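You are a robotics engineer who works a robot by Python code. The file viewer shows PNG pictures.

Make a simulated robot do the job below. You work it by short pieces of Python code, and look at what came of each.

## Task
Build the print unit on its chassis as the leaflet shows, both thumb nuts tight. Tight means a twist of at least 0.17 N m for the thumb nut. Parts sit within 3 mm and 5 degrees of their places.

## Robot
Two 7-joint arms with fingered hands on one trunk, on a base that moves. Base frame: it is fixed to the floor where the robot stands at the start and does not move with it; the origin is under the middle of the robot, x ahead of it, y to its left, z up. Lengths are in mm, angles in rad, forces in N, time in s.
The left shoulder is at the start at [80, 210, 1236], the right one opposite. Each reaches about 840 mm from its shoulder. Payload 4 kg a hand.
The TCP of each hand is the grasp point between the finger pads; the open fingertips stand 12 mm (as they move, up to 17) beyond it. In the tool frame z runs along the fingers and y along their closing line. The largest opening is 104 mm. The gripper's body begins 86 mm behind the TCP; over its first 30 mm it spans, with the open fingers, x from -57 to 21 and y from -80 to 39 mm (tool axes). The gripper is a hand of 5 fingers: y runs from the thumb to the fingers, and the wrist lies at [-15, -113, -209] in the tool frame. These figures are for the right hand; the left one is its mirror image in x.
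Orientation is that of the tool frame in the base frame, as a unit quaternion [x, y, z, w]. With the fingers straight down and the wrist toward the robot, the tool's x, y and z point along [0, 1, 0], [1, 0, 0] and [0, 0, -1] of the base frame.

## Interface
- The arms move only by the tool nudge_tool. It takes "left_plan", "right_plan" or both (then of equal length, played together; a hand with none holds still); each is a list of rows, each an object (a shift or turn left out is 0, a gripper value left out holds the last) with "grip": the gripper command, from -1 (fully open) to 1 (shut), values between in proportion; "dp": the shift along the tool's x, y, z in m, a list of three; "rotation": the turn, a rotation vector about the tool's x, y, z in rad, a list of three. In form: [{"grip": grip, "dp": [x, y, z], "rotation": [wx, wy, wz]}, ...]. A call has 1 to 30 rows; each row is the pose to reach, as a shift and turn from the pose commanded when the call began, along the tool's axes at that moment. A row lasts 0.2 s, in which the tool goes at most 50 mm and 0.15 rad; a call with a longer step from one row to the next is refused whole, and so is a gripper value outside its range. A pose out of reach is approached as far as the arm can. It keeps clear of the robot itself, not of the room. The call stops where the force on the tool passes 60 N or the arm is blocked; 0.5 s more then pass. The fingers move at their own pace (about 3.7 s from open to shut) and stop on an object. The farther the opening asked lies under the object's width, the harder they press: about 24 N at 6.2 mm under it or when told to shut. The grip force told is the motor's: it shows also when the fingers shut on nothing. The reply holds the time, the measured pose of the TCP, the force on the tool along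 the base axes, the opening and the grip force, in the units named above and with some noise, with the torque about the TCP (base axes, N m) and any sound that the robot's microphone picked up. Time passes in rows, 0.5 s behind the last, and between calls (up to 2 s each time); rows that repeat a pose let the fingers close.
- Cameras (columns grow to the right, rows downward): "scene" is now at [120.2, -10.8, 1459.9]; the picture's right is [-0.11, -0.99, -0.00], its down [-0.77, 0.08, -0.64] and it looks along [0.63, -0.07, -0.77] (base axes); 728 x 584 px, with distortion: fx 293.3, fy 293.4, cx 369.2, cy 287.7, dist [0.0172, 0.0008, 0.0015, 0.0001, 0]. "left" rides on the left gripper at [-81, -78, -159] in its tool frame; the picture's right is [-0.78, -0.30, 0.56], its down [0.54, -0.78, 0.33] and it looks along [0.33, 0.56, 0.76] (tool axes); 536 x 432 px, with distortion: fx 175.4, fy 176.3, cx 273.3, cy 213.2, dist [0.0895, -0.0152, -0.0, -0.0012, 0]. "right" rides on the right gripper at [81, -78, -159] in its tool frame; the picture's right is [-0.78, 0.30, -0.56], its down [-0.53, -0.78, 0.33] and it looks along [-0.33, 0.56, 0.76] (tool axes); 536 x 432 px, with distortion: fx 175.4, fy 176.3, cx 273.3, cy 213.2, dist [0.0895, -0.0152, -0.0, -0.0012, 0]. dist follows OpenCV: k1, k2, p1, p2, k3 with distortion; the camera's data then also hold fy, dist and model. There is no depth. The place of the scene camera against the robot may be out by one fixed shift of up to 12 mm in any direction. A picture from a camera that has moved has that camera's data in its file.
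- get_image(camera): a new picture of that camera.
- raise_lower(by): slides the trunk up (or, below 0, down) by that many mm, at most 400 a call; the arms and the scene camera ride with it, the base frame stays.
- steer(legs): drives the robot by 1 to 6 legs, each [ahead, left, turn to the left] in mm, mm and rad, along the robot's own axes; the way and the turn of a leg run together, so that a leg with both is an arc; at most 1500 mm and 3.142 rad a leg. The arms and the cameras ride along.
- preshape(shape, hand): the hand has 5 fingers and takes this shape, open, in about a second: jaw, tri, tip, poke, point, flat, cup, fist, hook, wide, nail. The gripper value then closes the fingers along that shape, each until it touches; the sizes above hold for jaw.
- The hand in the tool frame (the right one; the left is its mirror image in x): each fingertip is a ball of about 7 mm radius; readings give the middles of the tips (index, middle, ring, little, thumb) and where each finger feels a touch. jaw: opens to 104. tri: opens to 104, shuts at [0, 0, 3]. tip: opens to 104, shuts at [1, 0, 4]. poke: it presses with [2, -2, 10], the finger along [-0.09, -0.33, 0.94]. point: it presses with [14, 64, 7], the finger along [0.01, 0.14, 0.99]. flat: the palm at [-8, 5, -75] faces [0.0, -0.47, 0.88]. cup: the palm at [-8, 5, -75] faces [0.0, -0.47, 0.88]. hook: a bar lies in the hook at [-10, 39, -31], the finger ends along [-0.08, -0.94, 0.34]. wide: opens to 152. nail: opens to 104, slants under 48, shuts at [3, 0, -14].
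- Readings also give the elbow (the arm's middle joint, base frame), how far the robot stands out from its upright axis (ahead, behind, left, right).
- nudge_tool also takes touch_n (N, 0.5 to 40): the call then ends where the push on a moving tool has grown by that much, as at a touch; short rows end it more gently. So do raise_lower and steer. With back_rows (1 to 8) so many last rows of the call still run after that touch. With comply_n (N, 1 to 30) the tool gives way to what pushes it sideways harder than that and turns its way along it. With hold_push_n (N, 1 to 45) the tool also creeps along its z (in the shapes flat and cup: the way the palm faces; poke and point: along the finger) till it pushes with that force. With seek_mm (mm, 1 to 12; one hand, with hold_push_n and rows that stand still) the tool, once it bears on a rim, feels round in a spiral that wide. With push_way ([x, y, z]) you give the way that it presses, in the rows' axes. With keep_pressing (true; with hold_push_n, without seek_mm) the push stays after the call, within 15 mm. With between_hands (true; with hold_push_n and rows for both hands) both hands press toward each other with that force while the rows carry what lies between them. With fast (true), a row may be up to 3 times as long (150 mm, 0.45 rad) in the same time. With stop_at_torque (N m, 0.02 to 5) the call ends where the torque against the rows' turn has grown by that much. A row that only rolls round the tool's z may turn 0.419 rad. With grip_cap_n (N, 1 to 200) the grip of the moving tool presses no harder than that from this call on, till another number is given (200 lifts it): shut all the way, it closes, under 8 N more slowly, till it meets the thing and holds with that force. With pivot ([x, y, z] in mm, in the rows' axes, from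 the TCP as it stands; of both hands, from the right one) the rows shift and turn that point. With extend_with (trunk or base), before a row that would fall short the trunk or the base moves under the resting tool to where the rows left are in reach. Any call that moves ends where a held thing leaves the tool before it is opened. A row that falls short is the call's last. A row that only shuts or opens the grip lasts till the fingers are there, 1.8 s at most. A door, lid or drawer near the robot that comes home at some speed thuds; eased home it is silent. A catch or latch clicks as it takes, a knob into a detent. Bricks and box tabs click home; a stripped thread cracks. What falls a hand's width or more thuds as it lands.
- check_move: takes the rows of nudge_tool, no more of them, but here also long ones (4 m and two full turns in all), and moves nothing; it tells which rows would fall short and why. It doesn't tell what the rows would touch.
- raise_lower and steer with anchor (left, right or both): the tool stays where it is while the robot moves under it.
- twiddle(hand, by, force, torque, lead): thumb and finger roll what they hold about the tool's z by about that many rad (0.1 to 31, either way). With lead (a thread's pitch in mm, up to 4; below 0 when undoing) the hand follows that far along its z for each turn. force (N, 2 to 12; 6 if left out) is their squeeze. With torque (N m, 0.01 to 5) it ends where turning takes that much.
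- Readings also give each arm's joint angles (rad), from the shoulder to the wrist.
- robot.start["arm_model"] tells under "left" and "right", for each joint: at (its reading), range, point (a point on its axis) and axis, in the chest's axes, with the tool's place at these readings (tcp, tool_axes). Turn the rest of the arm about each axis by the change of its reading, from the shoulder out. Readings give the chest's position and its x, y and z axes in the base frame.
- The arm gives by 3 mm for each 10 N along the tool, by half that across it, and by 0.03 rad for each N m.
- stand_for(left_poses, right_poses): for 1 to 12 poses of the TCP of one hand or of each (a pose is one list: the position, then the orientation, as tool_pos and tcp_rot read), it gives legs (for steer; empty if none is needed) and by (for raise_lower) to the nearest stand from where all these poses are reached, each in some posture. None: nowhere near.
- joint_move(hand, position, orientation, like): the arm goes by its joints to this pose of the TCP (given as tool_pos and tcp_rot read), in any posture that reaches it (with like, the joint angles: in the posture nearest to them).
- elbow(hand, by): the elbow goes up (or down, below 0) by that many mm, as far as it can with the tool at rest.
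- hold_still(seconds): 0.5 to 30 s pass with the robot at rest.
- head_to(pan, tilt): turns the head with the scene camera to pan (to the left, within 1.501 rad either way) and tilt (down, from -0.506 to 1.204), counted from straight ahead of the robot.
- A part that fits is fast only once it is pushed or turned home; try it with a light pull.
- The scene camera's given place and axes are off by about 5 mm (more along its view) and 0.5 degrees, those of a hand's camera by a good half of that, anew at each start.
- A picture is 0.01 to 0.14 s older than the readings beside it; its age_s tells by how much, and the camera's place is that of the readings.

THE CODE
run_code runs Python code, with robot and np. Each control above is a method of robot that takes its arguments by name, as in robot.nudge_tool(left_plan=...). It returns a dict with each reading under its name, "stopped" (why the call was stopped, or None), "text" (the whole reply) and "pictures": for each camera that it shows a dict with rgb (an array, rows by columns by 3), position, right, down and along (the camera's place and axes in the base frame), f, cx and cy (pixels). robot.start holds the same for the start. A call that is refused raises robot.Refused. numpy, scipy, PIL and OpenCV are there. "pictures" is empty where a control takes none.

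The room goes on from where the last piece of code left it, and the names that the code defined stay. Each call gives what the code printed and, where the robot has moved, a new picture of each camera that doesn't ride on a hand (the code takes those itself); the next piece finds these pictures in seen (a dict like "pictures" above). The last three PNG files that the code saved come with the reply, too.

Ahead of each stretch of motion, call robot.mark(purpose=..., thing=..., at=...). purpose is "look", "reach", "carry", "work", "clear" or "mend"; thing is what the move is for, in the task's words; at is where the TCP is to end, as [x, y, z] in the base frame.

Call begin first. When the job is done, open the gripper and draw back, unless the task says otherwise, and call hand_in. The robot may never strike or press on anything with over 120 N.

Request:
begin()

```text
The code runs in /workdir/runs/start0.
clock: 0.0
left_tool_pos: [539.8, 131.1, 1186.4]
left_tcp_rot: [0.707, 0.707, -0.001, -0.001]
left_wrist_force: [0.6, -0.7, -0.2]
left_moment: [-0.03, 0.01, -0.01]
left_width: 103.7
left_grip_force: 0.0
left_shape: jaw
left_fingertips: [[-6.1, 57.8, 2.9], [11.5, 58.9, 4.4], [28.2, 59.7, 0.1], [43.3, 56.8, -18.6], [0.6, -59.2, 1.8]]
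left_joint angles: [-0.572, 1.292, 0.499, 1.621, -0.707, -2.016, -0.335]
left_elbow: [313.0, 50.7, 1136.3]
right_tool_pos: [465.0, -310.4, 1115.8]
right_tcp_rot: [0.707, 0.707, 0.0, -0.002]
right_wrist_force: [0.7, 0.1, -0.1]
right_moment: [-0.01, 0.01, 0.03]
right_width: 103.7
right_grip_force: 0.1
right_shape: jaw
right_fingertips: [[6.3, 57.7, 2.9], [-11.3, 59.5, 4.1], [-28.2, 59.1, -0.5], [-41.5, 56.9, -18.7], [-0.2, -59.1, 2.0]]
right_joint angles: [0.864, 1.009, -0.536, 1.943, 0.777, -2.014, 0.244]
right_elbow: [228.0, -403.8, 1060.5]
trunk travel left (down, up): [-611.0, 229.0]
robot x, y, heading: [2.1, 1.1, 0.001]
stands out: [616.0, 270.0, 298.0, 474.0]
chest position: [2.8, -1.7, 1236.3]
chest axes: [[1.0, 0.0, -0.0027], [0.0, 1.0, 0.0011], [0.0027, -0.0011, 1.0]]
head pan, tilt: [-0.106, 0.878]
at 0 s; pictures: scene
```

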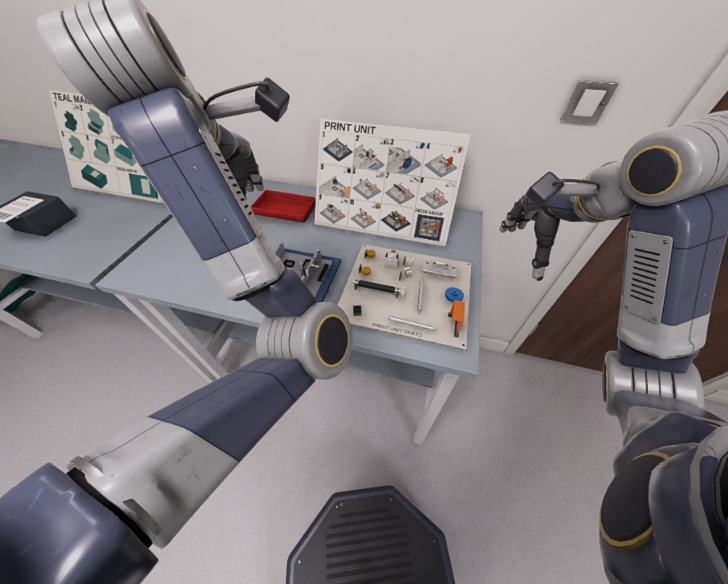

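```python
from PIL import Image
import cv2, json
print(robot.start.keys())
def save(p,name,scale=1,crop=None):
    im=p['rgb'] if isinstance(p,dict) else p
    if crop: im=im[crop[1]:crop[3],crop[0]:crop[2]]
    im=cv2.resize(np.ascontiguousarray(im),None,fx=scale,fy=scale,interpolation=cv2.INTER_CUBIC)
    Image.fromarray(im).save(name)
P={}
for c in ['scene','left','right']:
    r=robot.get_image(camera=c)
    p=r['pictures'][c]; P[c]=p
    print({k:v for k,v in p.items() if k!='rgb'})
save(P['scene'],'a.png',5,(290,100,500,360))
save(P['left'],'l.png',2);save(P['right'],'r.png',2)
print(robot.start['arm_model'])
```

```text
dict_keys(['stopped', 'text', 'clock', 'left_tool_pos', 'left_tcp_rot', 'left_wrist_force', 'left_moment', 'left_width', 'left_grip_force', 'left_shape', 'left_fingertips', 'left_joint angles', 'left_elbow', 'right_tool_pos', 'right_tcp_rot', 'right_wrist_force', 'right_moment', 'right_width', 'right_grip_force', 'right_shape', 'right_fingertips', 'right_joint angles', 'right_elbow', 'trunk travel left (down, up)', 'robot x, y, heading', 'stands out', 'chest position', 'chest axes', 'head pan, tilt', 'pictures', 'arm_model'])
{'position': array([ 120.2,  -10.8, 1459.9]), 'right': array([-1.057e-01, -9.944e-01, -8.000e-04]), 'down': array([-0.7665,  0.082 , -0.637 ]), 'along': array([ 0.6335, -0.0667, -0.7709]), 'f': 293.3, 'cx': 369.2, 'cy': 287.7, 'fy': 293.4, 'dist': array([0.0172, 0.0008, 0.0015, 0.0001, 0.    ]), 'model': 'radial', 'age_s': 0.125}
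{'position': array([ 463.5,   52.6, 1345.9]), 'right': array([-0.2973, -0.7761, -0.5562]), 'down': array([-0.777 ,  0.5351, -0.3314]), 'along': array([ 0.5549,  0.3336, -0.7621]), 'f': 175.4, 'cx': 273.3, 'cy': 213.2, 'fy': 176.3, 'dist': array([ 0.0895, -0.0152, -0.    , -0.0012,  0.    ]), 'model': 'radial', 'age_s': 0.118}
{'position': array([ 387.2, -230.3, 1275.6]), 'right': array([ 0.2968, -0.7766,  0.5558]), 'down': array([-0.7769, -0.5348, -0.3323]), 'along': array([ 0.5552, -0.3332, -0.7621]), 'f': 175.4, 'cx': 273.3, 'cy': 213.2, 'fy': 176.3, 'dist': array([ 0.0895, -0.0152, -0.    , -0.0012,  0.    ]), 'model': 'radial', 'age_s': 0.134}
{'left': {'at': [-0.57282, 1.29119, 0.49829, 1.62211, -0.70703, -2.01551, -0.33458], 'range': [[-1.8675, 1.8675], [-1.15192, 2.16421], [-2.56563, 2.56563], [0.03491, 2.56563], [-2.86234, 2.86234], [-2.00713, 2.00713], [-3.00197, 3.00197]], 'point': [[76.4, 211.4, 70.1], [76.6, 211.4, 0.1], [149.4, 164.4, -24.5], [310.0, 49.6, -98.8], [333.5, 88.3, -11.8], [418.8, 149.0, 163.3], [461.2, 148.9, 107.5]], 'axis': [[-0.0027, 0.0011, 1.0], [-0.542, -0.8404, -0.0006], [-0.8085, 0.5212, 0.2732], [-0.3665, -0.8092, 0.4593], [-0.4183, -0.2976, -0.8582], [0.2612, -0.9443, 0.2001], [-0.6054, 0.0012, 0.7959]], 'slides': [False, False, False, False, False, False, False], 'tcp': [533.2, 133.7, -45.4], 'tool_axes': [[0.0001, 1.0, -0.0014], [1.0, -0.0001, 0.0045], [0.0045, -0.0014, -1.0]]}, 'right': {'at': [0.86429, 1.0088, -0.53634, 1.94203, 0.77597, -2.01463, 0.24417], 'range': [[-1.8675, 1.8675], [-1.15192, 2.16421], [-2.56563, 2.56563], [0.03491, 2.56563], [-2.86234, 2.86234], [-2.00713, 2.00713], [-3.00197, 3.00197]], 'point': [[76.4, -208.6, 70.5], [76.6, -208.6, 0.5], [126.2, -266.6, -47.2], [228.2, -401.6, -173.3], [254.9, -368.4, -84.9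], [344.2, -323.8, 93.0], [386.6, -323.8, 37.2]], 'axis': [[0.0027, -0.0011, -1.0], [-0.7606, -0.6492, -0.0014], [0.5508, -0.6442, -0.5307], [-0.4782, -0.7647, 0.432], [0.4376, 0.219, 0.8721], [0.1921, -0.9703, 0.1472], [0.6053, -0.0009, -0.796]], 'slides': [False, False, False, False, False, False, False], 'tcp': [458.6, -309.0, -115.8], 'tool_axes': [[0.0003, 1.0, -0.001], [1.0, -0.0003, 0.0044], [0.0044, -0.001, -1.0]]}}
at 0 s; pictures: a.png, l.png, r.png
```

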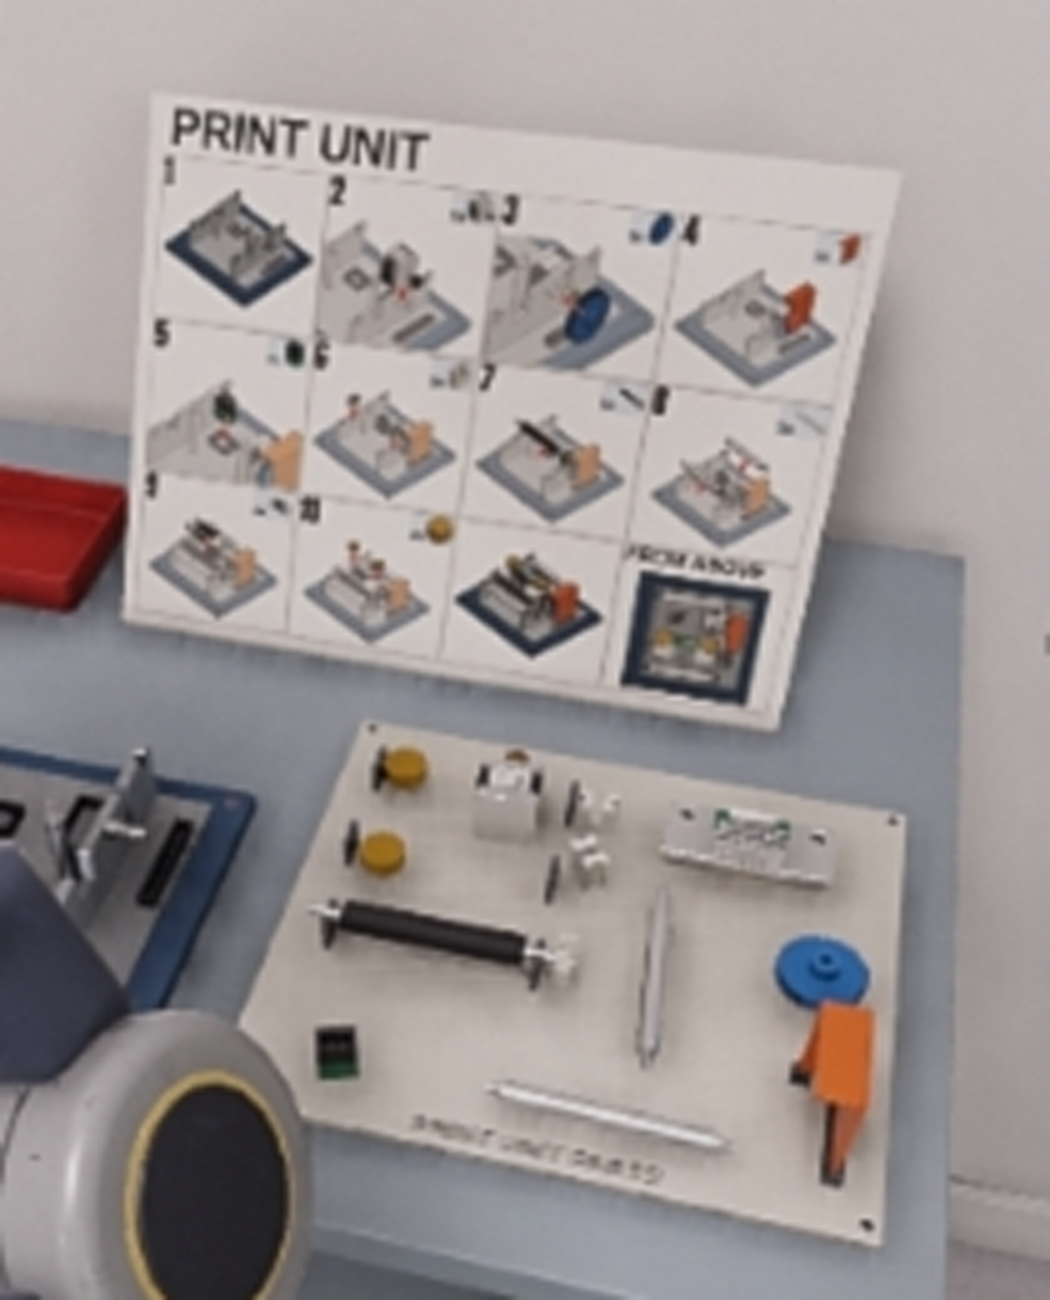

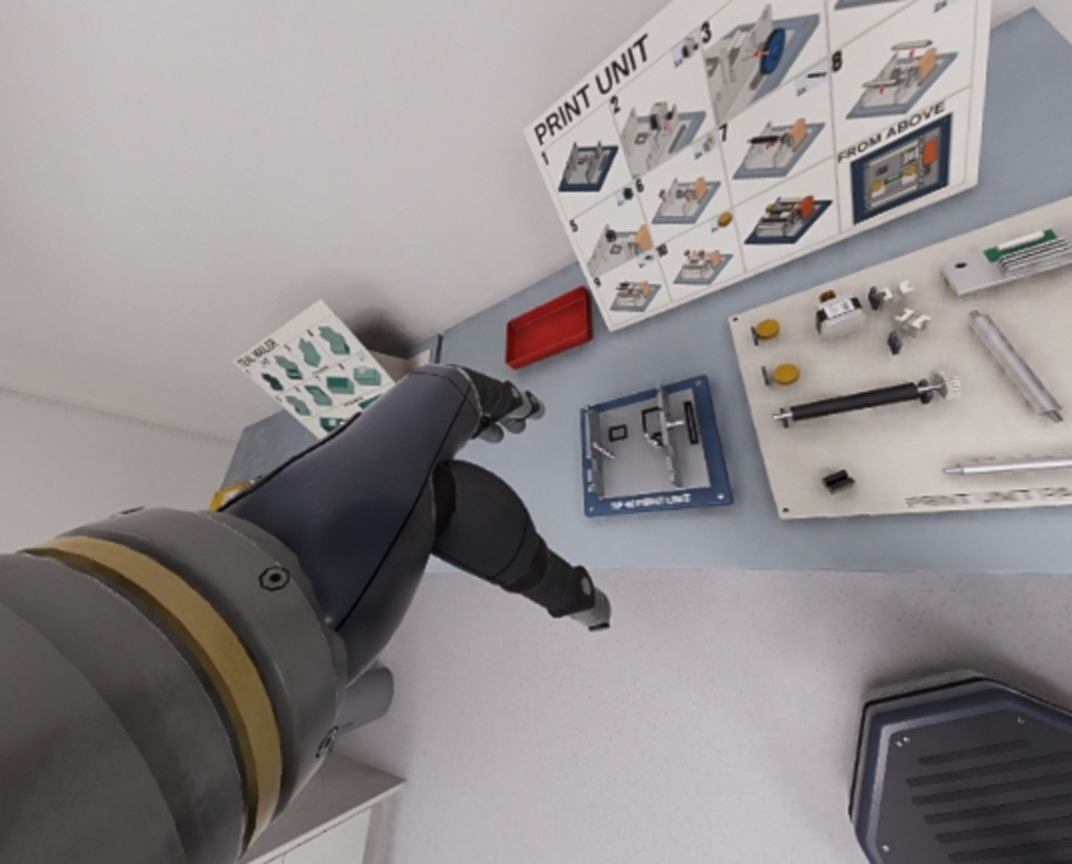

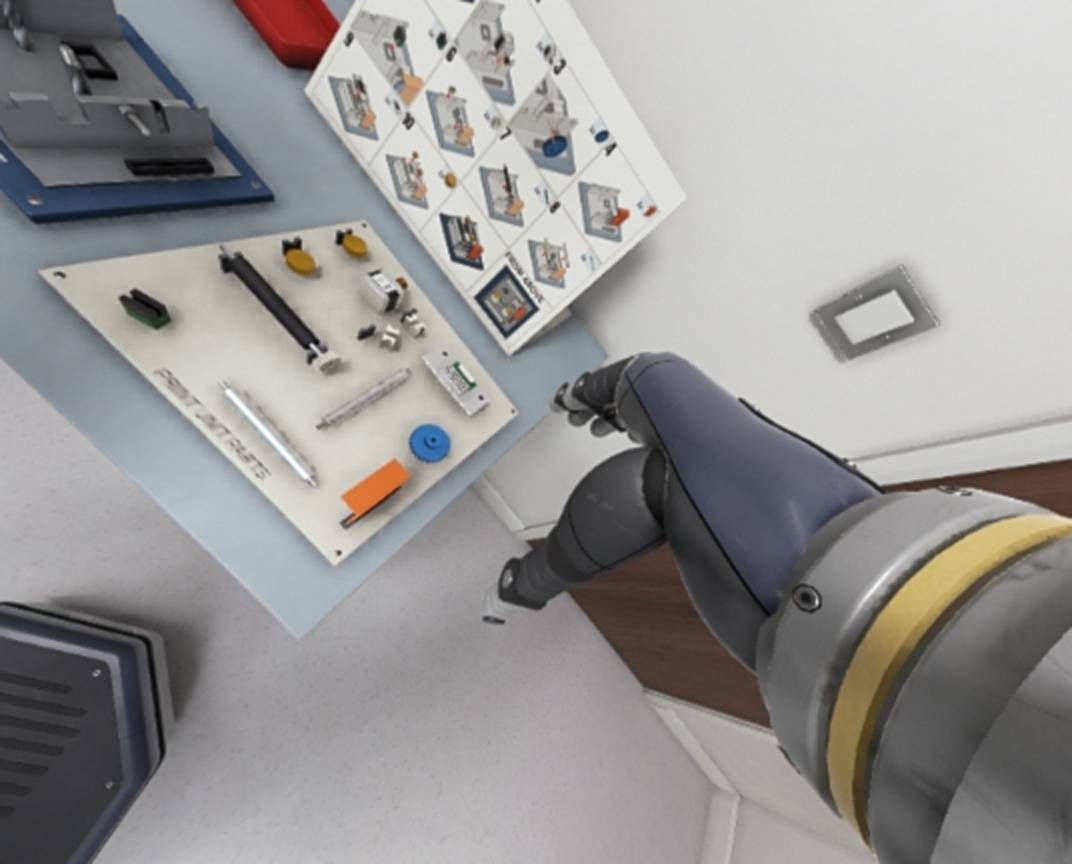

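```python
from scipy.spatial.transform import Rotation as Rot
np.set_printoptions(precision=3,suppress=True,linewidth=160)
def Kof(p): return np.array([[p['f'],0,p['cx']],[0,p['fy'],p['cy']],[0,0,1.]])
def Rof(p):
    R=np.array([p['right'],p['down'],p['along']],float)
    u,s,v=np.linalg.svd(R); return u@v
def ray(p,u,v):
    x=cv2.undistortPointsIter(np.array([[[u,v]]],float),Kof(p),np.array(p['dist'],float),None,None,(cv2.TERM_CRITERIA_COUNT|cv2.TERM_CRITERIA_EPS,100,1e-9))[0,0]
    d=Rof(p).T@np.array([x[0],x[1],1.]); return d/np.linalg.norm(d)
def proj(p,X):
    X=np.atleast_2d(np.array(X,float)); c=(X-p['position'])@Rof(p).T
    x=c[:,0]/c[:,2]; y=c[:,1]/c[:,2]; k1,k2,p1,p2,k3=p['dist']; r2=x*x+y*y
    g=1+k1*r2+k2*r2*r2+k3*r2**3
    xd=x*g+2*p1*x*y+p2*(r2+2*x*x); yd=y*g+p1*(r2+2*y*y)+2*p2*x*y
    out=np.stack([p['f']*xd+p['cx'],p['fy']*yd+p['cy']],1)
    out[(c[:,2]<=1)|(r2>5)]=-1e4
    return out
def onz(p,u,v,z):
    d=ray(p,u,v); return p['position']+d*(z-p['position'][2])/d[2]
def tri(obs):
    A=np.zeros((3,3));b=np.zeros(3)
    for p,u,v in obs:
        d=ray(p,u,v);M=np.eye(3)-np.outer(d,d);A+=M;b+=M@p['position']
    X=np.linalg.solve(A,b)
    return X,[np.round(proj(p,X)[0]-[u,v],1).tolist() for p,u,v in obs]
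def grab(c,n=6):
    ps=[robot.get_image(camera=c)['pictures'][c] for i in range(n)]
    p=dict(ps[-1]); p['rgb']=np.clip(np.mean([q['rgb'].astype(float) for q in ps],0)+.5,0,255).astype(np.uint8)
    for k in ['position','right','down','along']: p[k]=np.mean([q[k] for q in ps],0)
    p['sd']=np.std([q['rgb'].astype(float) for q in ps],0).mean(); p['psd']=np.std([q['position'] for q in ps],0)
    return p
S0,L0,R0=[grab(c) for c in ['scene','left','right']]
print(S0['sd'],L0['sd'],R0['sd'],S0['psd'],L0['psd'])
print(robot.get_image(camera='scene')['text'])
def s(x,y): return (S0,290+(x+.5)/5-.5,100+(y+.5)/5-.5)
def l(x,y): return (L0,(x+.5)/2-.5,(y+.5)/2-.5)
def r_(x,y): return (R0,(x+.5)/2-.5,(y+.5)/2-.5)
print('tray FL screw',tri([s(373,728),l(735,319),r_(360,226)]))
print('tray FR screw',tri([s(893,820),r_(513,411)]))
print('tray NR screw',tri([s(867,1225),r_(338,553)]))
print('tray NL screw',tri([l(786,511),r_(60,274)]))
print('leaf BL',tri([s(124,620),l(610,330),r_(305,91)]))
print('leaf BR',tri([s(778,730),l(975,186),r_(510,354)]))
print('leaf TL',tri([s(152,93),l(524,129)]))
print('leaf TR',tri([s(902,171),r_(687,196)]))
print('chassis FR screw',tri([s(232,803),l(700,381),r_(256,184)]))
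print('chassis NR screw',tri([l(722,496),r_(35,200)]))
print('table NR',tri([(S0,478,375),r_(299,637)]))
```

```text
0.6629610870362359 7.503966849288015 2.4821231830288175 [0. 0. 0.] [0. 0. 0.]
taken
tray FL screw (array([780.701, -63.576, 863.225]), [[-0.6, -0.9], [0.4, 0.6], [0.5, 0.8]])
tray FR screw (array([ 681.223, -354.933,  852.565]), [[-0.6, -0.6], [0.0, 0.8]])
tray NR screw (array([ 426.818, -257.391,  856.181]), [[-1.0, -0.6], [0.4, 1.2]])
tray NL screw (array([536.997,  31.089, 865.471]), [[-0.2, -0.6], [-1.0, 0.3]])
leaf BL (array([913.053,  85.608, 857.498]), [[0.0, -1.9], [-0.0, 0.7], [-0.3, 2.0]])
leaf BR (array([ 762.188, -309.162,  854.838]), [[-0.6, -1.0], [0.2, -1.4], [-0.9, 1.6]])
leaf TL (array([1005.4  ,   31.098, 1134.754]), [[0.0, -0.9], [0.5, 1.1]])
leaf TR (array([ 879.42 , -354.258, 1128.488]), [[0.8, -0.9], [-1.2, 0.3]])
chassis FR screw (array([725.92 ,  20.465, 866.921]), [[0.1, -1.9], [-0.4, 0.6], [-0.4, 2.2]])
chassis NR screw (array([577.868,  76.978, 871.369]), [[-0.2, -0.7], [-1.3, 0.3]])
table NR (array([ 359.068, -271.499,  841.953]), [[-1.7, -0.8], [0.8, 2.0]])
at 0 s; pictures: none, as the robot has not moved
```

```python
S0,L0,R0=[grab(c,24) for c in ['scene','left','right']]
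def warp(p,O,U,V,w,h,sc):
    xs=(np.arange(int(w*sc))+.5)/sc; ys=(np.arange(int(h*sc))+.5)/sc
    X,Y=np.meshgrid(xs,ys)
    pts=np.array(O)+X.reshape(-1,1)*np.array(U)+Y.reshape(-1,1)*np.array(V)
    uv=proj(p,pts).reshape(len(ys),len(xs),2).astype(np.float32)
    return cv2.remap(p['rgb'],uv[...,0],uv[...,1],cv2.INTER_LANCZOS4)
def unit(v): v=np.array(v,float); return v/np.linalg.norm(v)
BL=np.array([913,85.6,857]);BR=np.array([762,-309,855.]);TL=np.array([1012,40,1135.]);
LU=unit(BR-BL); LV=BL-TL; LV=unit(LV-LU*(LV@LU)); print(LU,LV,np.linalg.norm(BR-BL),np.linalg.norm(BL-TL))
LO=BL-LV*310-LU*10
save(warp(L0,LO,LU,LV,445,325,3),'a.png')
save(L0,'b.png',8,(275,170,385,275))
save(R0,'c.png',7,(0,0,150,125))
```

```text
[-0.357 -0.934 -0.005] [-0.339  0.134 -0.931] 422.50936084304686 298.60401872714306
at 0 s; pictures: a.png, b.png, c.png
```

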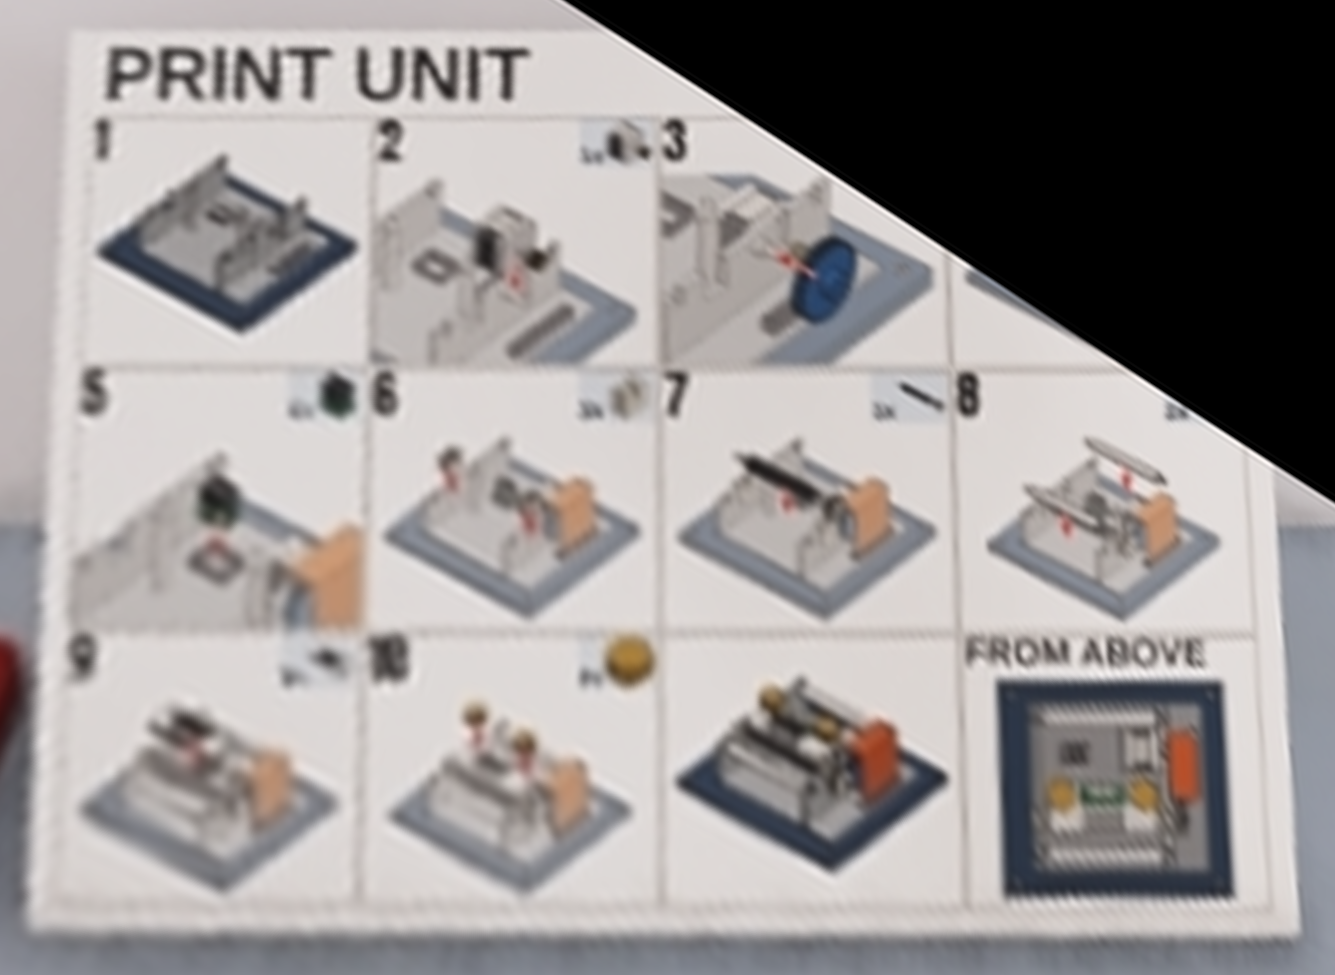

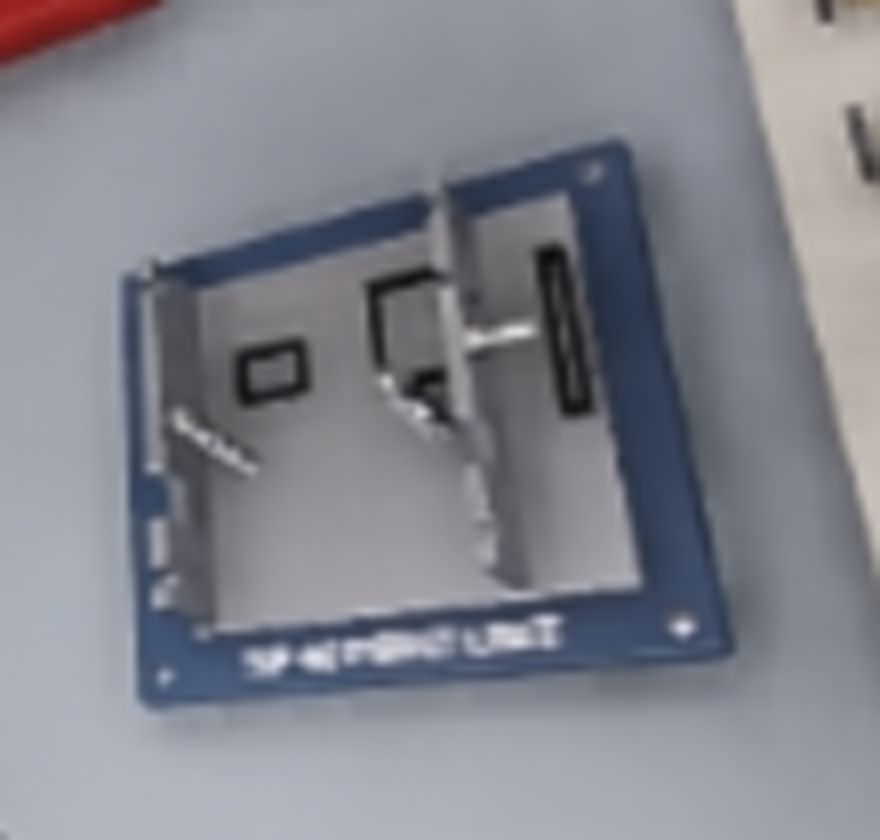

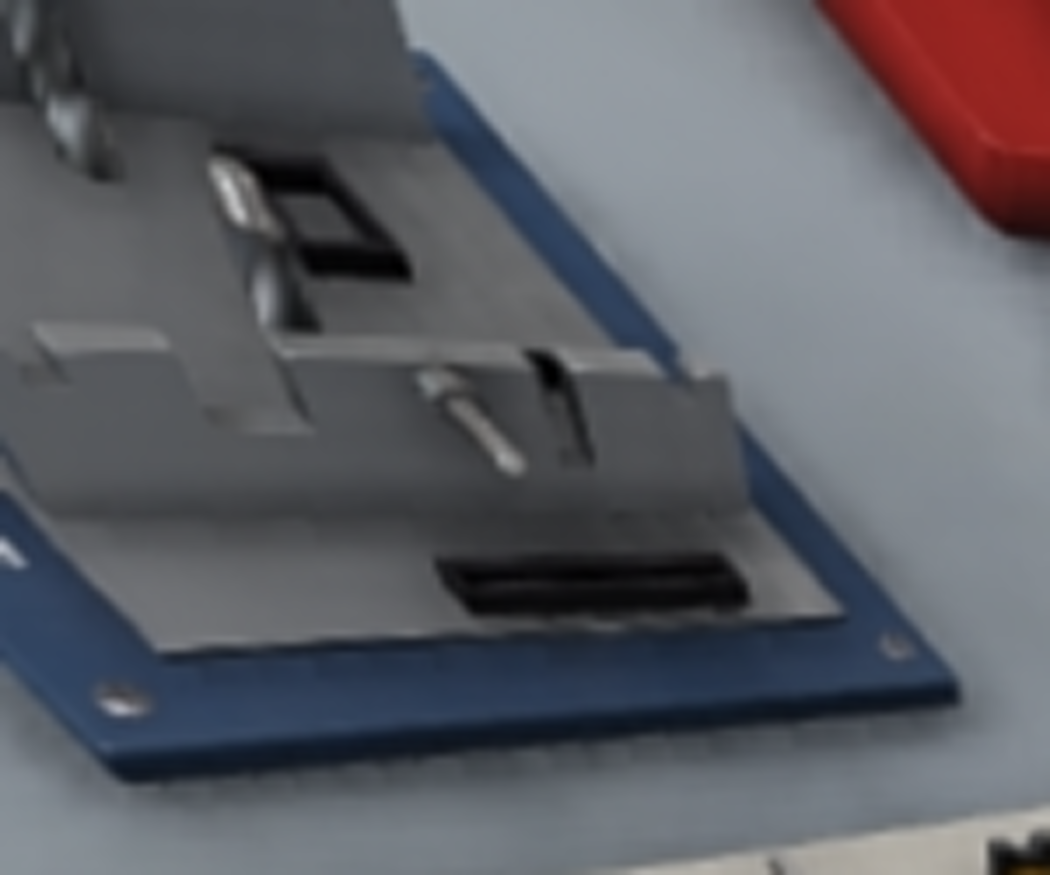

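```python
from scipy.optimize import least_squares
AM=robot.start['arm_model']
def fk(h,q,full=False):
    m=AM[h];R=np.eye(3);t=np.zeros(3);pts=[]
    for i in range(7):
        a=unit(m['axis'][i]);p=np.array(m['point'][i]);pts.append(R@p+t)
        Ri=Rot.from_rotvec(a*(q[i]-m['at'][i])).as_matrix()
        t=t+R@(p-Ri@p);R=R@Ri
    P=R@np.array(m['tcp'])+t;RR=R@np.array(m['tool_axes']).T
    return (P,RR,np.array(pts)) if full else (P,RR)
def ik(h,P,R,q0,w=1.0):
    rg=np.array(AM[h]['range']);mid=rg.mean(1);hw=(rg[:,1]-rg[:,0])/2
    def f(q):
        p,r=fk(h,q)
        return np.r_[(p-P),300*Rot.from_matrix(r@R.T).as_rotvec(),w*((q-mid)/hw)**3*2,0.3*w*(q-q0)]
    s=least_squares(f,np.clip(q0,rg[:,0]+.01,rg[:,1]-.01),bounds=(rg[:,0],rg[:,1]))
    return s.x,np.linalg.norm(s.fun[:6]),np.min(np.minimum(s.x-rg[:,0],rg[:,1]-s.x))
RD=np.array([[0,1,0],[1,0,0],[0,0,-1.]]).T
def Rz(d): return Rot.from_euler('z',d,degrees=True).as_matrix()
def Rx(d): return Rot.from_euler('x',d,degrees=True).as_matrix()
def Ry(d): return Rot.from_euler('y',d,degrees=True).as_matrix()
q0=np.array(AM['right']['at'])
for (sv,su,sz) in [(120,-330,1236),(120,-330,1330),(160,-300,1300)]:
  print(sv,su,sz)
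  for nm,(v,u,z),R in [('ch0',(595,-350,900),RD),('ch90',(595,-350,900),Rz(90)@RD),('ch-45',(595,-350,900),Rz(-45)@RD),('ch0hi',(595,-350,1000),RD),('motor',(720,-130,880),RD),('motor90',(720,-130,880),Rz(90)@RD),('rod',(520,-50,870),RD),('sens',(520,-180,870),RD),('cover90',(570,60,890),Rz(90)@RD),('gear',(640,60,865),Rx(-35)@RD),('gearpl',(610,-300,900),Rx(55)@RD)]:
    q,e,m=ik('right',np.array([v-sv,-(u-su),z-sz]),R,q0);print('  ',nm,q,round(e,2),round(m,2),fk('right',q,True)[2][3]+[0,0,sz])
print(onz(S0,360,487,250),onz(S0,360,487,150),onz(S0,418,443,0),onz(S0,222,378,0),onz(S0,97,287,855))
```

```text
120 -330 1236
   ch0 [ 0.243  0.942 -1.467  1.648  0.324 -1.531  1.301] 0.01 0.48 [ 306.558 -286.321 1059.022]
   ch90 [ 0.384  0.964 -1.244  1.329  1.363 -1.231 -0.822] 0.0 0.78 [ 295.076 -317.288 1060.775]
   ch-45 [-1.281  0.767  0.859  1.332 -1.17  -1.577  1.11 ] 0.01 0.43 [ 119.395  -13.974 1011.381]
   ch0hi [ 0.228  1.465 -1.583  1.736  0.822 -1.537  1.518] 0.01 0.47 [ 362.772 -295.664 1205.845]
   motor [ 0.636  0.745 -1.026  1.388  0.381 -1.191  0.423] 0.0 0.82 [ 224.452 -338.945 1009.38 ]
   motor90 [ 0.426  1.15  -0.998  0.537  1.53  -1.482 -1.611] 0.02 0.5 [ 315.467 -335.363 1104.982]
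   rod [ 0.625 -0.067 -0.225  2.054  0.228 -1.392 -0.376] 0.01 0.51 [  42.769 -189.431  938.294]
   sens [ 0.516 -0.144 -0.662  2.092 -0.159 -1.337  0.098] 0.01 0.47 [  20.411 -190.742  941.601]
   cover90 [ 1.169  1.177 -1.429  1.005  1.799 -1.599 -1.764] 0.01 0.41 [ 166.765 -470.467 1119.267]
   gear [ 0.658  0.283 -0.539  1.604 -0.309 -1.116 -0.261] 0.0 0.89 [ 124.379 -258.228  943.77 ]
   gearpl [ 0.598  0.111 -0.649  1.652  0.902 -0.987  0.21 ] 0.0 0.91 [  84.952 -228.696  936.56 ]
120 -330 1330
   ch0 [-0.077  0.352 -0.751  1.465 -0.239 -1.29   0.867] 0.0 0.72 [ 167.936 -215.671 1044.084]
   ch90 [ 0.311  0.746 -1.129  1.144  1.21  -1.162 -1.041] 0.0 0.84 [ 259.462 -286.535 1104.863]
   ch-45 [-1.021  0.546  0.416  1.147 -0.848 -1.552  1.407] 0.01 0.46 [ 143.599  -85.164 1064.645]
   ch0hi [ 0.247  1.014 -1.517  1.656  0.389 -1.522  1.355] 0.01 0.48 [ 318.566 -290.226 1171.728]
   motor [ 0.508  0.548 -0.818  1.184  0.22  -0.955  0.288] 0.0 1.05 [ 196.626 -291.963 1067.676]
   motor90 [ 0.203  1.127 -0.375  0.056  1.015 -1.367 -1.949] 0.4 0.02 [ 333.108 -269.049 1185.714]
   rod [ 0.601 -0.178 -0.178  1.812  0.259 -1.058 -0.494] 0.0 0.75 [  15.656 -170.908 1038.429]
   sens [ 0.411 -0.256 -0.489  1.845 -0.162 -0.976  0.072] 0.0 0.72 [ -11.774 -180.369 1044.428]
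   cover90 [ 1.072  0.99  -1.329  0.781  1.609 -1.54  -1.948] 0.01 0.47 [ 178.813 -436.067 1162.405]
   gear [ 0.686  0.218 -0.579  1.355 -0.422 -0.834 -0.111] 0.0 1.17 [ 107.952 -248.064 1034.026]
   gearpl [ 0.56   0.076 -0.605  1.364  1.091 -0.818 -0.129] 0.0 1.19 [  76.87  -222.029 1030.071]
160 -300 1300
   ch0 [-0.344  0.313 -0.554  1.575 -0.333 -1.433  0.887] 0.01 0.57 [ 152.659 -193.14  1009.982]
   ch90 [ 0.339  0.745 -1.23   1.348  1.155 -1.163 -0.823] 0.0 0.84 [ 258.201 -292.711 1076.063]
   ch-45 [-1.21   0.57   0.518  1.242 -0.919 -1.667  1.41 ] 0.01 0.34 [ 119.897  -67.721 1038.431]
   ch0hi [ 0.119  1.291 -1.678  1.736  0.635 -1.566  1.66 ] 0.01 0.44 [ 361.349 -262.821 1220.57 ]
   motor [ 0.541  0.442 -0.853  1.431  0.125 -1.113  0.347] 0.0 0.89 [ 169.414 -281.838 1023.994]
   motor90 [ 0.492  0.964 -1.057  0.728  1.467 -1.366 -1.558] 0.01 0.64 [ 281.083 -338.058 1122.02 ]
   rod [ 0.487 -0.337 -0.123  2.022  0.21  -1.092 -0.423] 0.0 0.54 [ -28.087 -155.825 1023.554]
   sens [ 0.229 -0.361 -0.471  2.007 -0.297 -1.051  0.227] 0.0 0.56 [ -44.263 -189.84  1025.746]
   cover90 [ 1.292  1.005 -1.507  1.15   1.669 -1.504 -1.761] 0.01 0.5 [ 127.37  -457.203 1139.044]
   gear [ 0.634  0.057 -0.51   1.602 -0.466 -0.932 -0.184] 0.0 0.96 [  71.347 -216.593  999.923]
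   gearpl [ 0.545 -0.083 -0.605  1.586  0.921 -0.847 -0.008] 0.0 0.98 [  36.345 -197.348 1002.686]
[243.078   8.692 250.   ] [253.234  10.303 150.   ] [ 402.035 -258.958    0.   ] [804.485 676.202   0.   ] [697.581 652.929 855.   ]
at 0 s; pictures: none, as the robot has not moved
```

```python
print(robot.get_image(camera='scene').keys())
th=-0.357
V=np.array([[np.sin(th)/th,-(1-np.cos(th))/th],[(1-np.cos(th))/th,np.sin(th)/th]])
al=np.linalg.solve(V,np.array([255,202.]));print(al)
robot.mark(purpose='reach',thing='chassis and parts of the print unit',at=(np.array([257,203,0])+Rz(-20.5)@np.array([463,-311,1116])).tolist())
r=robot.steer(legs=[[float(al[0]),float(al[1]),th]]);print(r['text'])
last=r
S1,L1,R1=[grab(c,16) for c in ['scene','left','right']]
save(L1,'l.png',2);save(R1,'r.png',2)
```

```text
dict_keys(['stopped', 'text', 'taken', 'pictures'])
[216.229 245.368]
clock: 2.6
left_tool_pos: [807.2, 142.9, 1187.3]
left_tcp_rot: [0.818, 0.575, 0.0, -0.001]
left_wrist_force: [0.3, 0.7, -0.2]
left_moment: [0.0, 0.0, 0.0]
left_width: 103.7
left_grip_force: 0.1
left_shape: jaw
left_fingertips: [[-6.1, 57.8, 2.9], [11.5, 58.9, 4.4], [28.2, 59.7, 0.1], [43.3, 56.8, -18.6], [0.6, -59.2, 1.8]]
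left_joint angles: [-0.571, 1.292, 0.499, 1.62, -0.707, -2.016, -0.335]
left_elbow: [566.3, 141.1, 1136.8]
right_tool_pos: [587.3, -249.7, 1116.2]
right_tcp_rot: [0.818, 0.575, 0.0, -0.002]
right_wrist_force: [-0.1, -0.1, -0.4]
right_moment: [0.01, 0.04, 0.0]
right_width: 103.7
right_grip_force: 0.1
right_shape: jaw
right_fingertips: [[6.3, 57.7, 2.9], [-11.3, 59.5, 4.1], [-28.2, 59.1, -0.5], [-41.5, 56.9, -18.7], [-0.2, -59.1, 2.0]]
right_joint angles: [0.862, 1.011, -0.536, 1.939, 0.777, -2.014, 0.244]
right_elbow: [336.0, -257.0, 1058.5]
trunk travel left (down, up): [-611.0, 229.0]
robot x, y, heading: [254.8, 200.4, -0.344]
stands out: [617.0, 270.0, 299.0, 473.0]
chest position: [256.8, 198.6, 1235.3]
chest axes: [[0.9409, -0.3386, -0.0032], [0.3386, 0.9409, 0.0005], [0.0029, -0.0015, 1.0]]
head pan, tilt: [-0.106, 0.878]
at 3 s; pictures: scene, l.png, r.png
```

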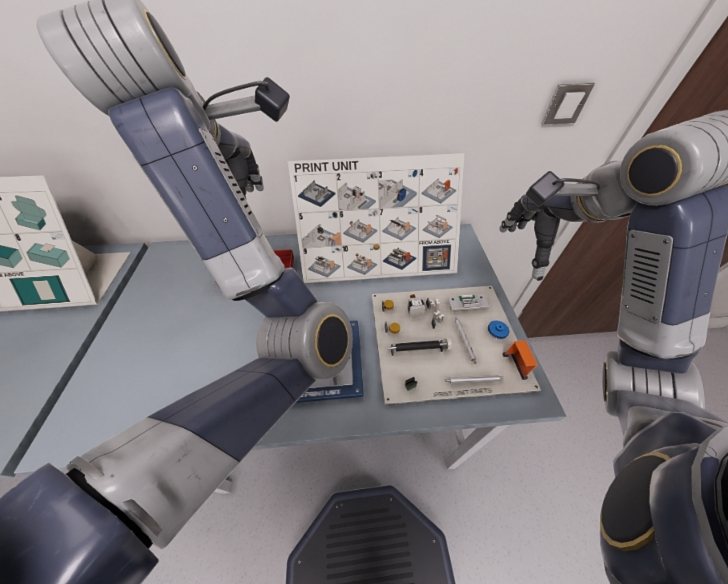

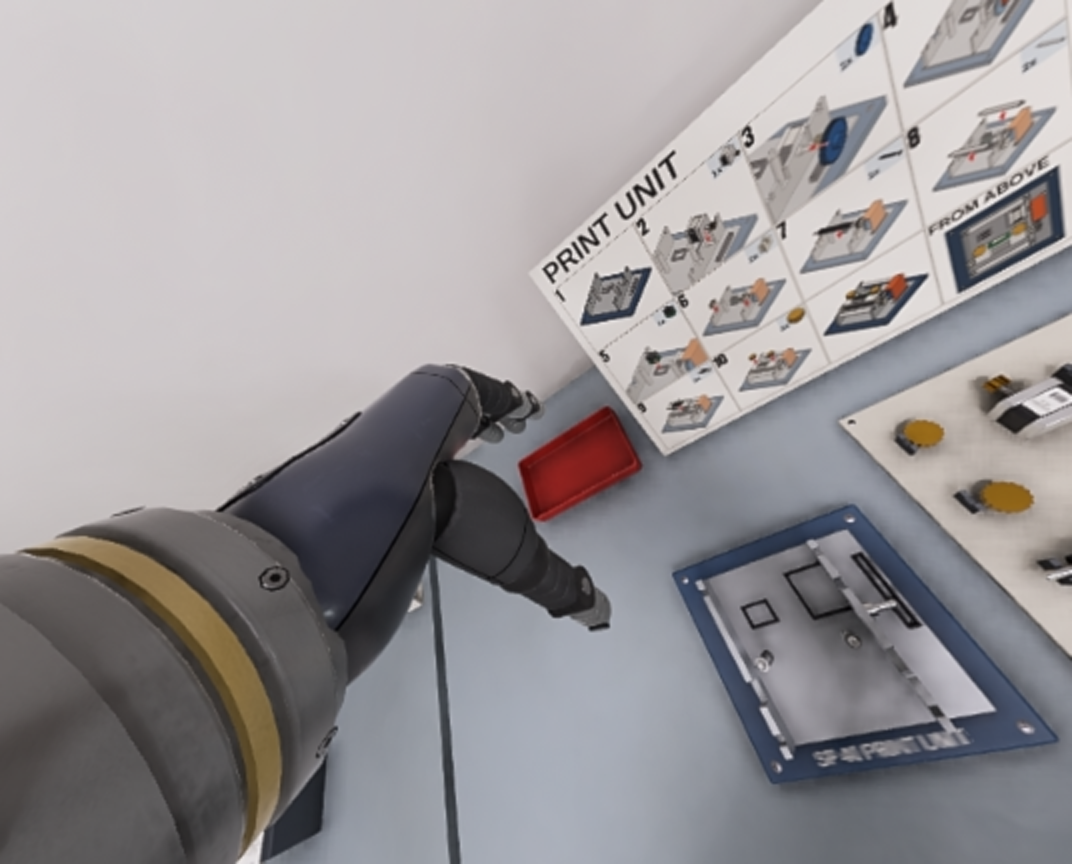

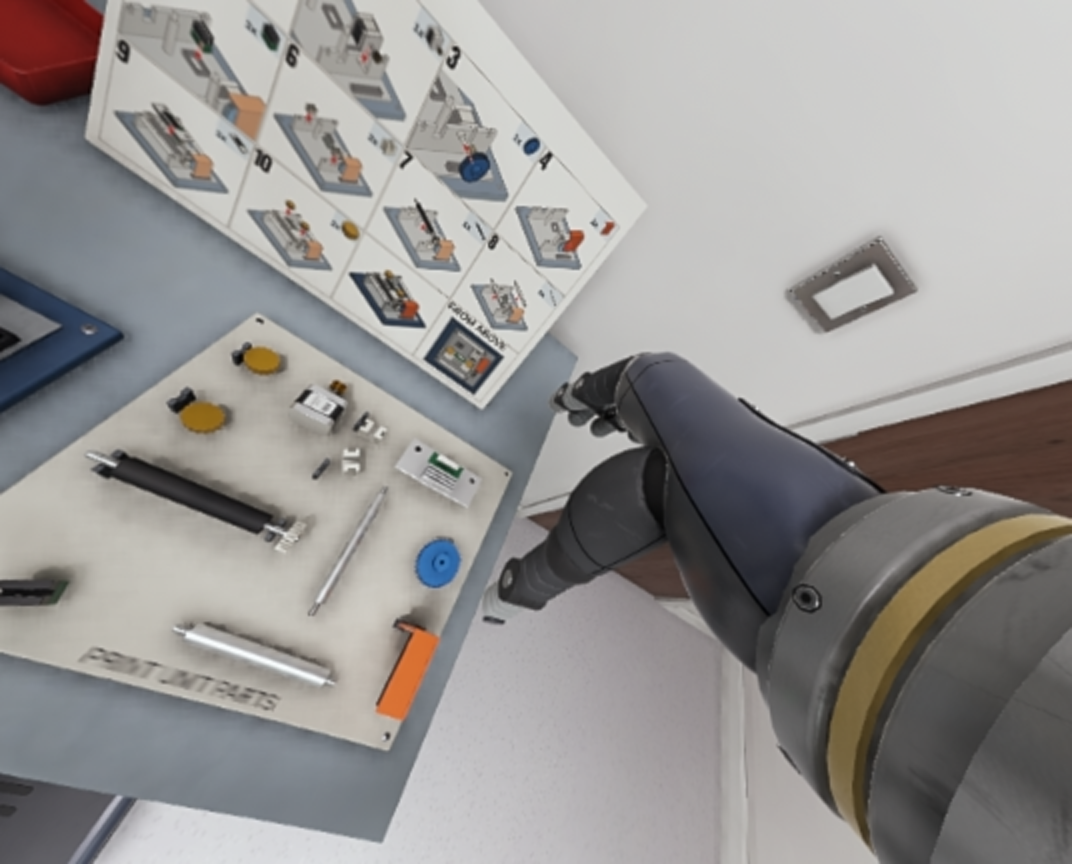

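```python
from scipy.spatial.transform import Slerp
import pickle
RW=Rz(-20.5); OW=np.array([680.,120.,0])
def toW(X): return (np.array(X,float)-OW)@RW
def toB(X): return np.array(X,float)@RW.T+OW
def picW(p):
    q=dict(p);q['position']=toW(p['position'])
    for k in ['right','down','along']: q[k]=p[k]@RW
    return q
PIC={}
for k,c in zip(['S0','L0','R0','S1','L1','R1'],['scene','left','right']*2): PIC[k]=picW(eval(k));PIC[k]['cam']=c
def pose(h,r=None):
    r=r or last
    return toW(r[h+'_tool_pos']),RW.T@Rot.from_quat(r[h+'_tcp_rot']).as_matrix()
def shot(c,name,n=None):
    p=picW(grab(c,n or {'left':20,'right':8,'scene':3}[c]));p['cam']=c;p['rd']={k:v for k,v in last.items() if k!='pictures'};PIC[name]=p;return p
def chest():
    A=np.array(last['chest axes']);return toW(last['chest position']),RW.T@A.T
def ikW(h,P,R,q0=None):
    c,A=chest();q0=np.array(last[h+'_joint angles']) if q0 is None else q0
    q,e,m=ik(h,A.T@(np.array(P)-c),A.T@R,q0);pts=fk(h,q,True)[2]@A.T+c
    return q,round(e,2),round(m,2),'elbow',pts[3].round(),'wrist',pts[5].round()
CAMT={}
for h,k in [('left','L1'),('right','R1')]:
    P_,R_=pose(h);CAMT[h]=(R_.T@(PIC[k]['position']-P_),Rof(PIC[k])@R_);print(h,P_,CAMT[h])
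def vcam(h,P,R):
    p=dict(PIC['L1' if h=='left' else 'R1']);p['position']=np.array(P)+R@CAMT[h][0];M=CAMT[h][1]@R.T
    p['right'],p['down'],p['along']=M;return p
def line(im,p,A,B,col,sc=1,off=(0,0),n=24):
    uv=proj(p,np.linspace(A,B,n));ok=uv[:,0]>-5000;uv=((uv-off+.5)*sc-.5)*16
    for i in range(n-1):
        if ok[i] and ok[i+1]: cv2.line(im,tuple(int(t) for t in uv[i]),tuple(int(t) for t in uv[i+1]),col,1,cv2.LINE_AA,4)
def poly(im,p,pts,col,sc=1,off=(0,0)):
    for i in range(len(pts)): line(im,p,pts[i],pts[(i+1)%len(pts)],col,sc,off)
LEAF=toW([BL,BR,BR-LV*297,BL-LV*297]);print(LEAF)
TRAY=toW([[780.7,-63.6,858],[681,-355,858],[427,-257,858],[537,31,858]]);print(TRAY)
def preview(lst,name='a.png'):
    ims=[]
    for h,P,R in lst:
        p=vcam(h,P,R);im=(p['rgb']*.6).astype(np.uint8).copy()
        poly(im,p,LEAF,(255,255,0));poly(im,p,TRAY,(0,255,0))
        poly(im,p,[[-90,-90,865],[90,-90,865],[90,90,865],[-90,90,865]],(0,200,255))
        for y in(-40,60): poly(im,p,[[-65,y,868],[65,y,868],[65,y,910],[-65,y,910]],(255,80,80))
        ims.append(im);print(h,P,'cam',p['position'].round(),ikW(h,P,R))
    while len(ims)%2: ims.append(ims[0]*0)
    save(np.vstack([np.hstack(ims[i:i+2]) for i in range(0,len(ims),2)]),name)
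print(chest())
for nm,uv in dict(motor=(320,405),nut1=(262,360),nut2=(203,416),b1=(372,428),b2=(351,460),head=(437,472),gear=(438,562),roller=(195,495),rod1=(349,550),rod2=(255,655),cover=(410,670),sens=(30,592)).items(): print(nm,onz(PIC['R1'],uv[0]/2,uv[1]/2,870))
preview([('right',[100,-300,950],Rz(45)@RD),('right',[130,-320,980],Ry(-25)@Rz(20)@RD),('left',[40,120,930],Rz(-70)@RD),('left',[20,130,910],Rx(-30)@Rz(-70)@RD)])
```

```text
left [ 111.125   65.996 1187.3  ] (array([ -80.111,  -78.39 , -160.164]), array([[-0.776, -0.298,  0.557],
       [ 0.536, -0.776,  0.333],
       [ 0.333,  0.557,  0.761]]))
right [  42.642 -378.752 1116.2  ] (array([  83.006,  -78.614, -158.853]), array([[-0.775,  0.296, -0.559],
       [-0.535, -0.777,  0.331],
       [-0.336,  0.555,  0.761]]))
[[ 230.292   49.377  857.   ]
 [ 227.046 -373.115  855.   ]
 [ 335.228 -375.256 1131.588]
 [ 338.474   47.236 1133.588]]
[[ 158.621 -136.707  858.   ]
 [ 167.285 -444.569  858.   ]
 [-104.95  -441.728  858.   ]
 [-102.776 -133.443  858.   ]]
(array([-423.926,  -74.585, 1235.3  ]), array([[ 1.   , -0.012,  0.003],
       [ 0.012,  1.   , -0.   ],
       [-0.003,  0.001,  1.   ]]))
motor [ 116.013 -227.805  870.   ]
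nut1 [ 127.502 -166.408  870.   ]
nut2 [  58.519 -170.082  870.   ]
b1 [ 121.618 -279.025  870.   ]
b2 [  81.395 -281.915  870.   ]
head [ 114.191 -362.868  870.   ]
gear [  29.976 -411.766  870.   ]
roller [   2.532 -207.813  870.   ]
rod1 [   7.801 -328.794  870.   ]
rod2 [ -79.21  -314.319  870.   ]
cover [ -59.133 -433.727  870.   ]
sens [ -79.064 -183.005  870.   ]
right [100, -300, 950] cam [ -14. -297. 1109.] (array([ 1.042,  1.005, -1.247,  1.562,  1.246, -1.248, -0.437]), np.float64(0.0), np.float64(0.76), 'elbow', array([-232., -506., 1069.]), 'wrist', array([  30., -391., 1159.]))
right [130, -320, 980] cam [ -30. -269. 1081.] (array([ 0.801,  0.35 , -0.586,  1.86 ,  0.56 , -1.126, -0.484]), np.float64(0.0), np.float64(0.71), 'elbow', array([-291., -352.,  948.]), 'wrist', array([ -50., -373., 1127.]))
left [40, 120, 930] cam [ -62.  166. 1090.] (array([ 1.034,  0.955, -1.301,  1.601,  1.414, -1.363, -0.825]), np.float64(0.0), np.float64(0.64), 'elbow', array([-246.,  357., 1057.]), 'wrist', array([  15.,  232., 1139.]))
left [20, 130, 910] cam [ -82.  250. 1026.] (array([ 1.145,  0.62 , -1.035,  1.35 ,  1.67 , -1.547, -1.251]), np.float64(0.01), np.float64(0.46), 'elbow', array([-299.,  296.,  985.]), 'wrist', array([  -5.,  331., 1035.]))
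at 3 s; pictures: a.png
```

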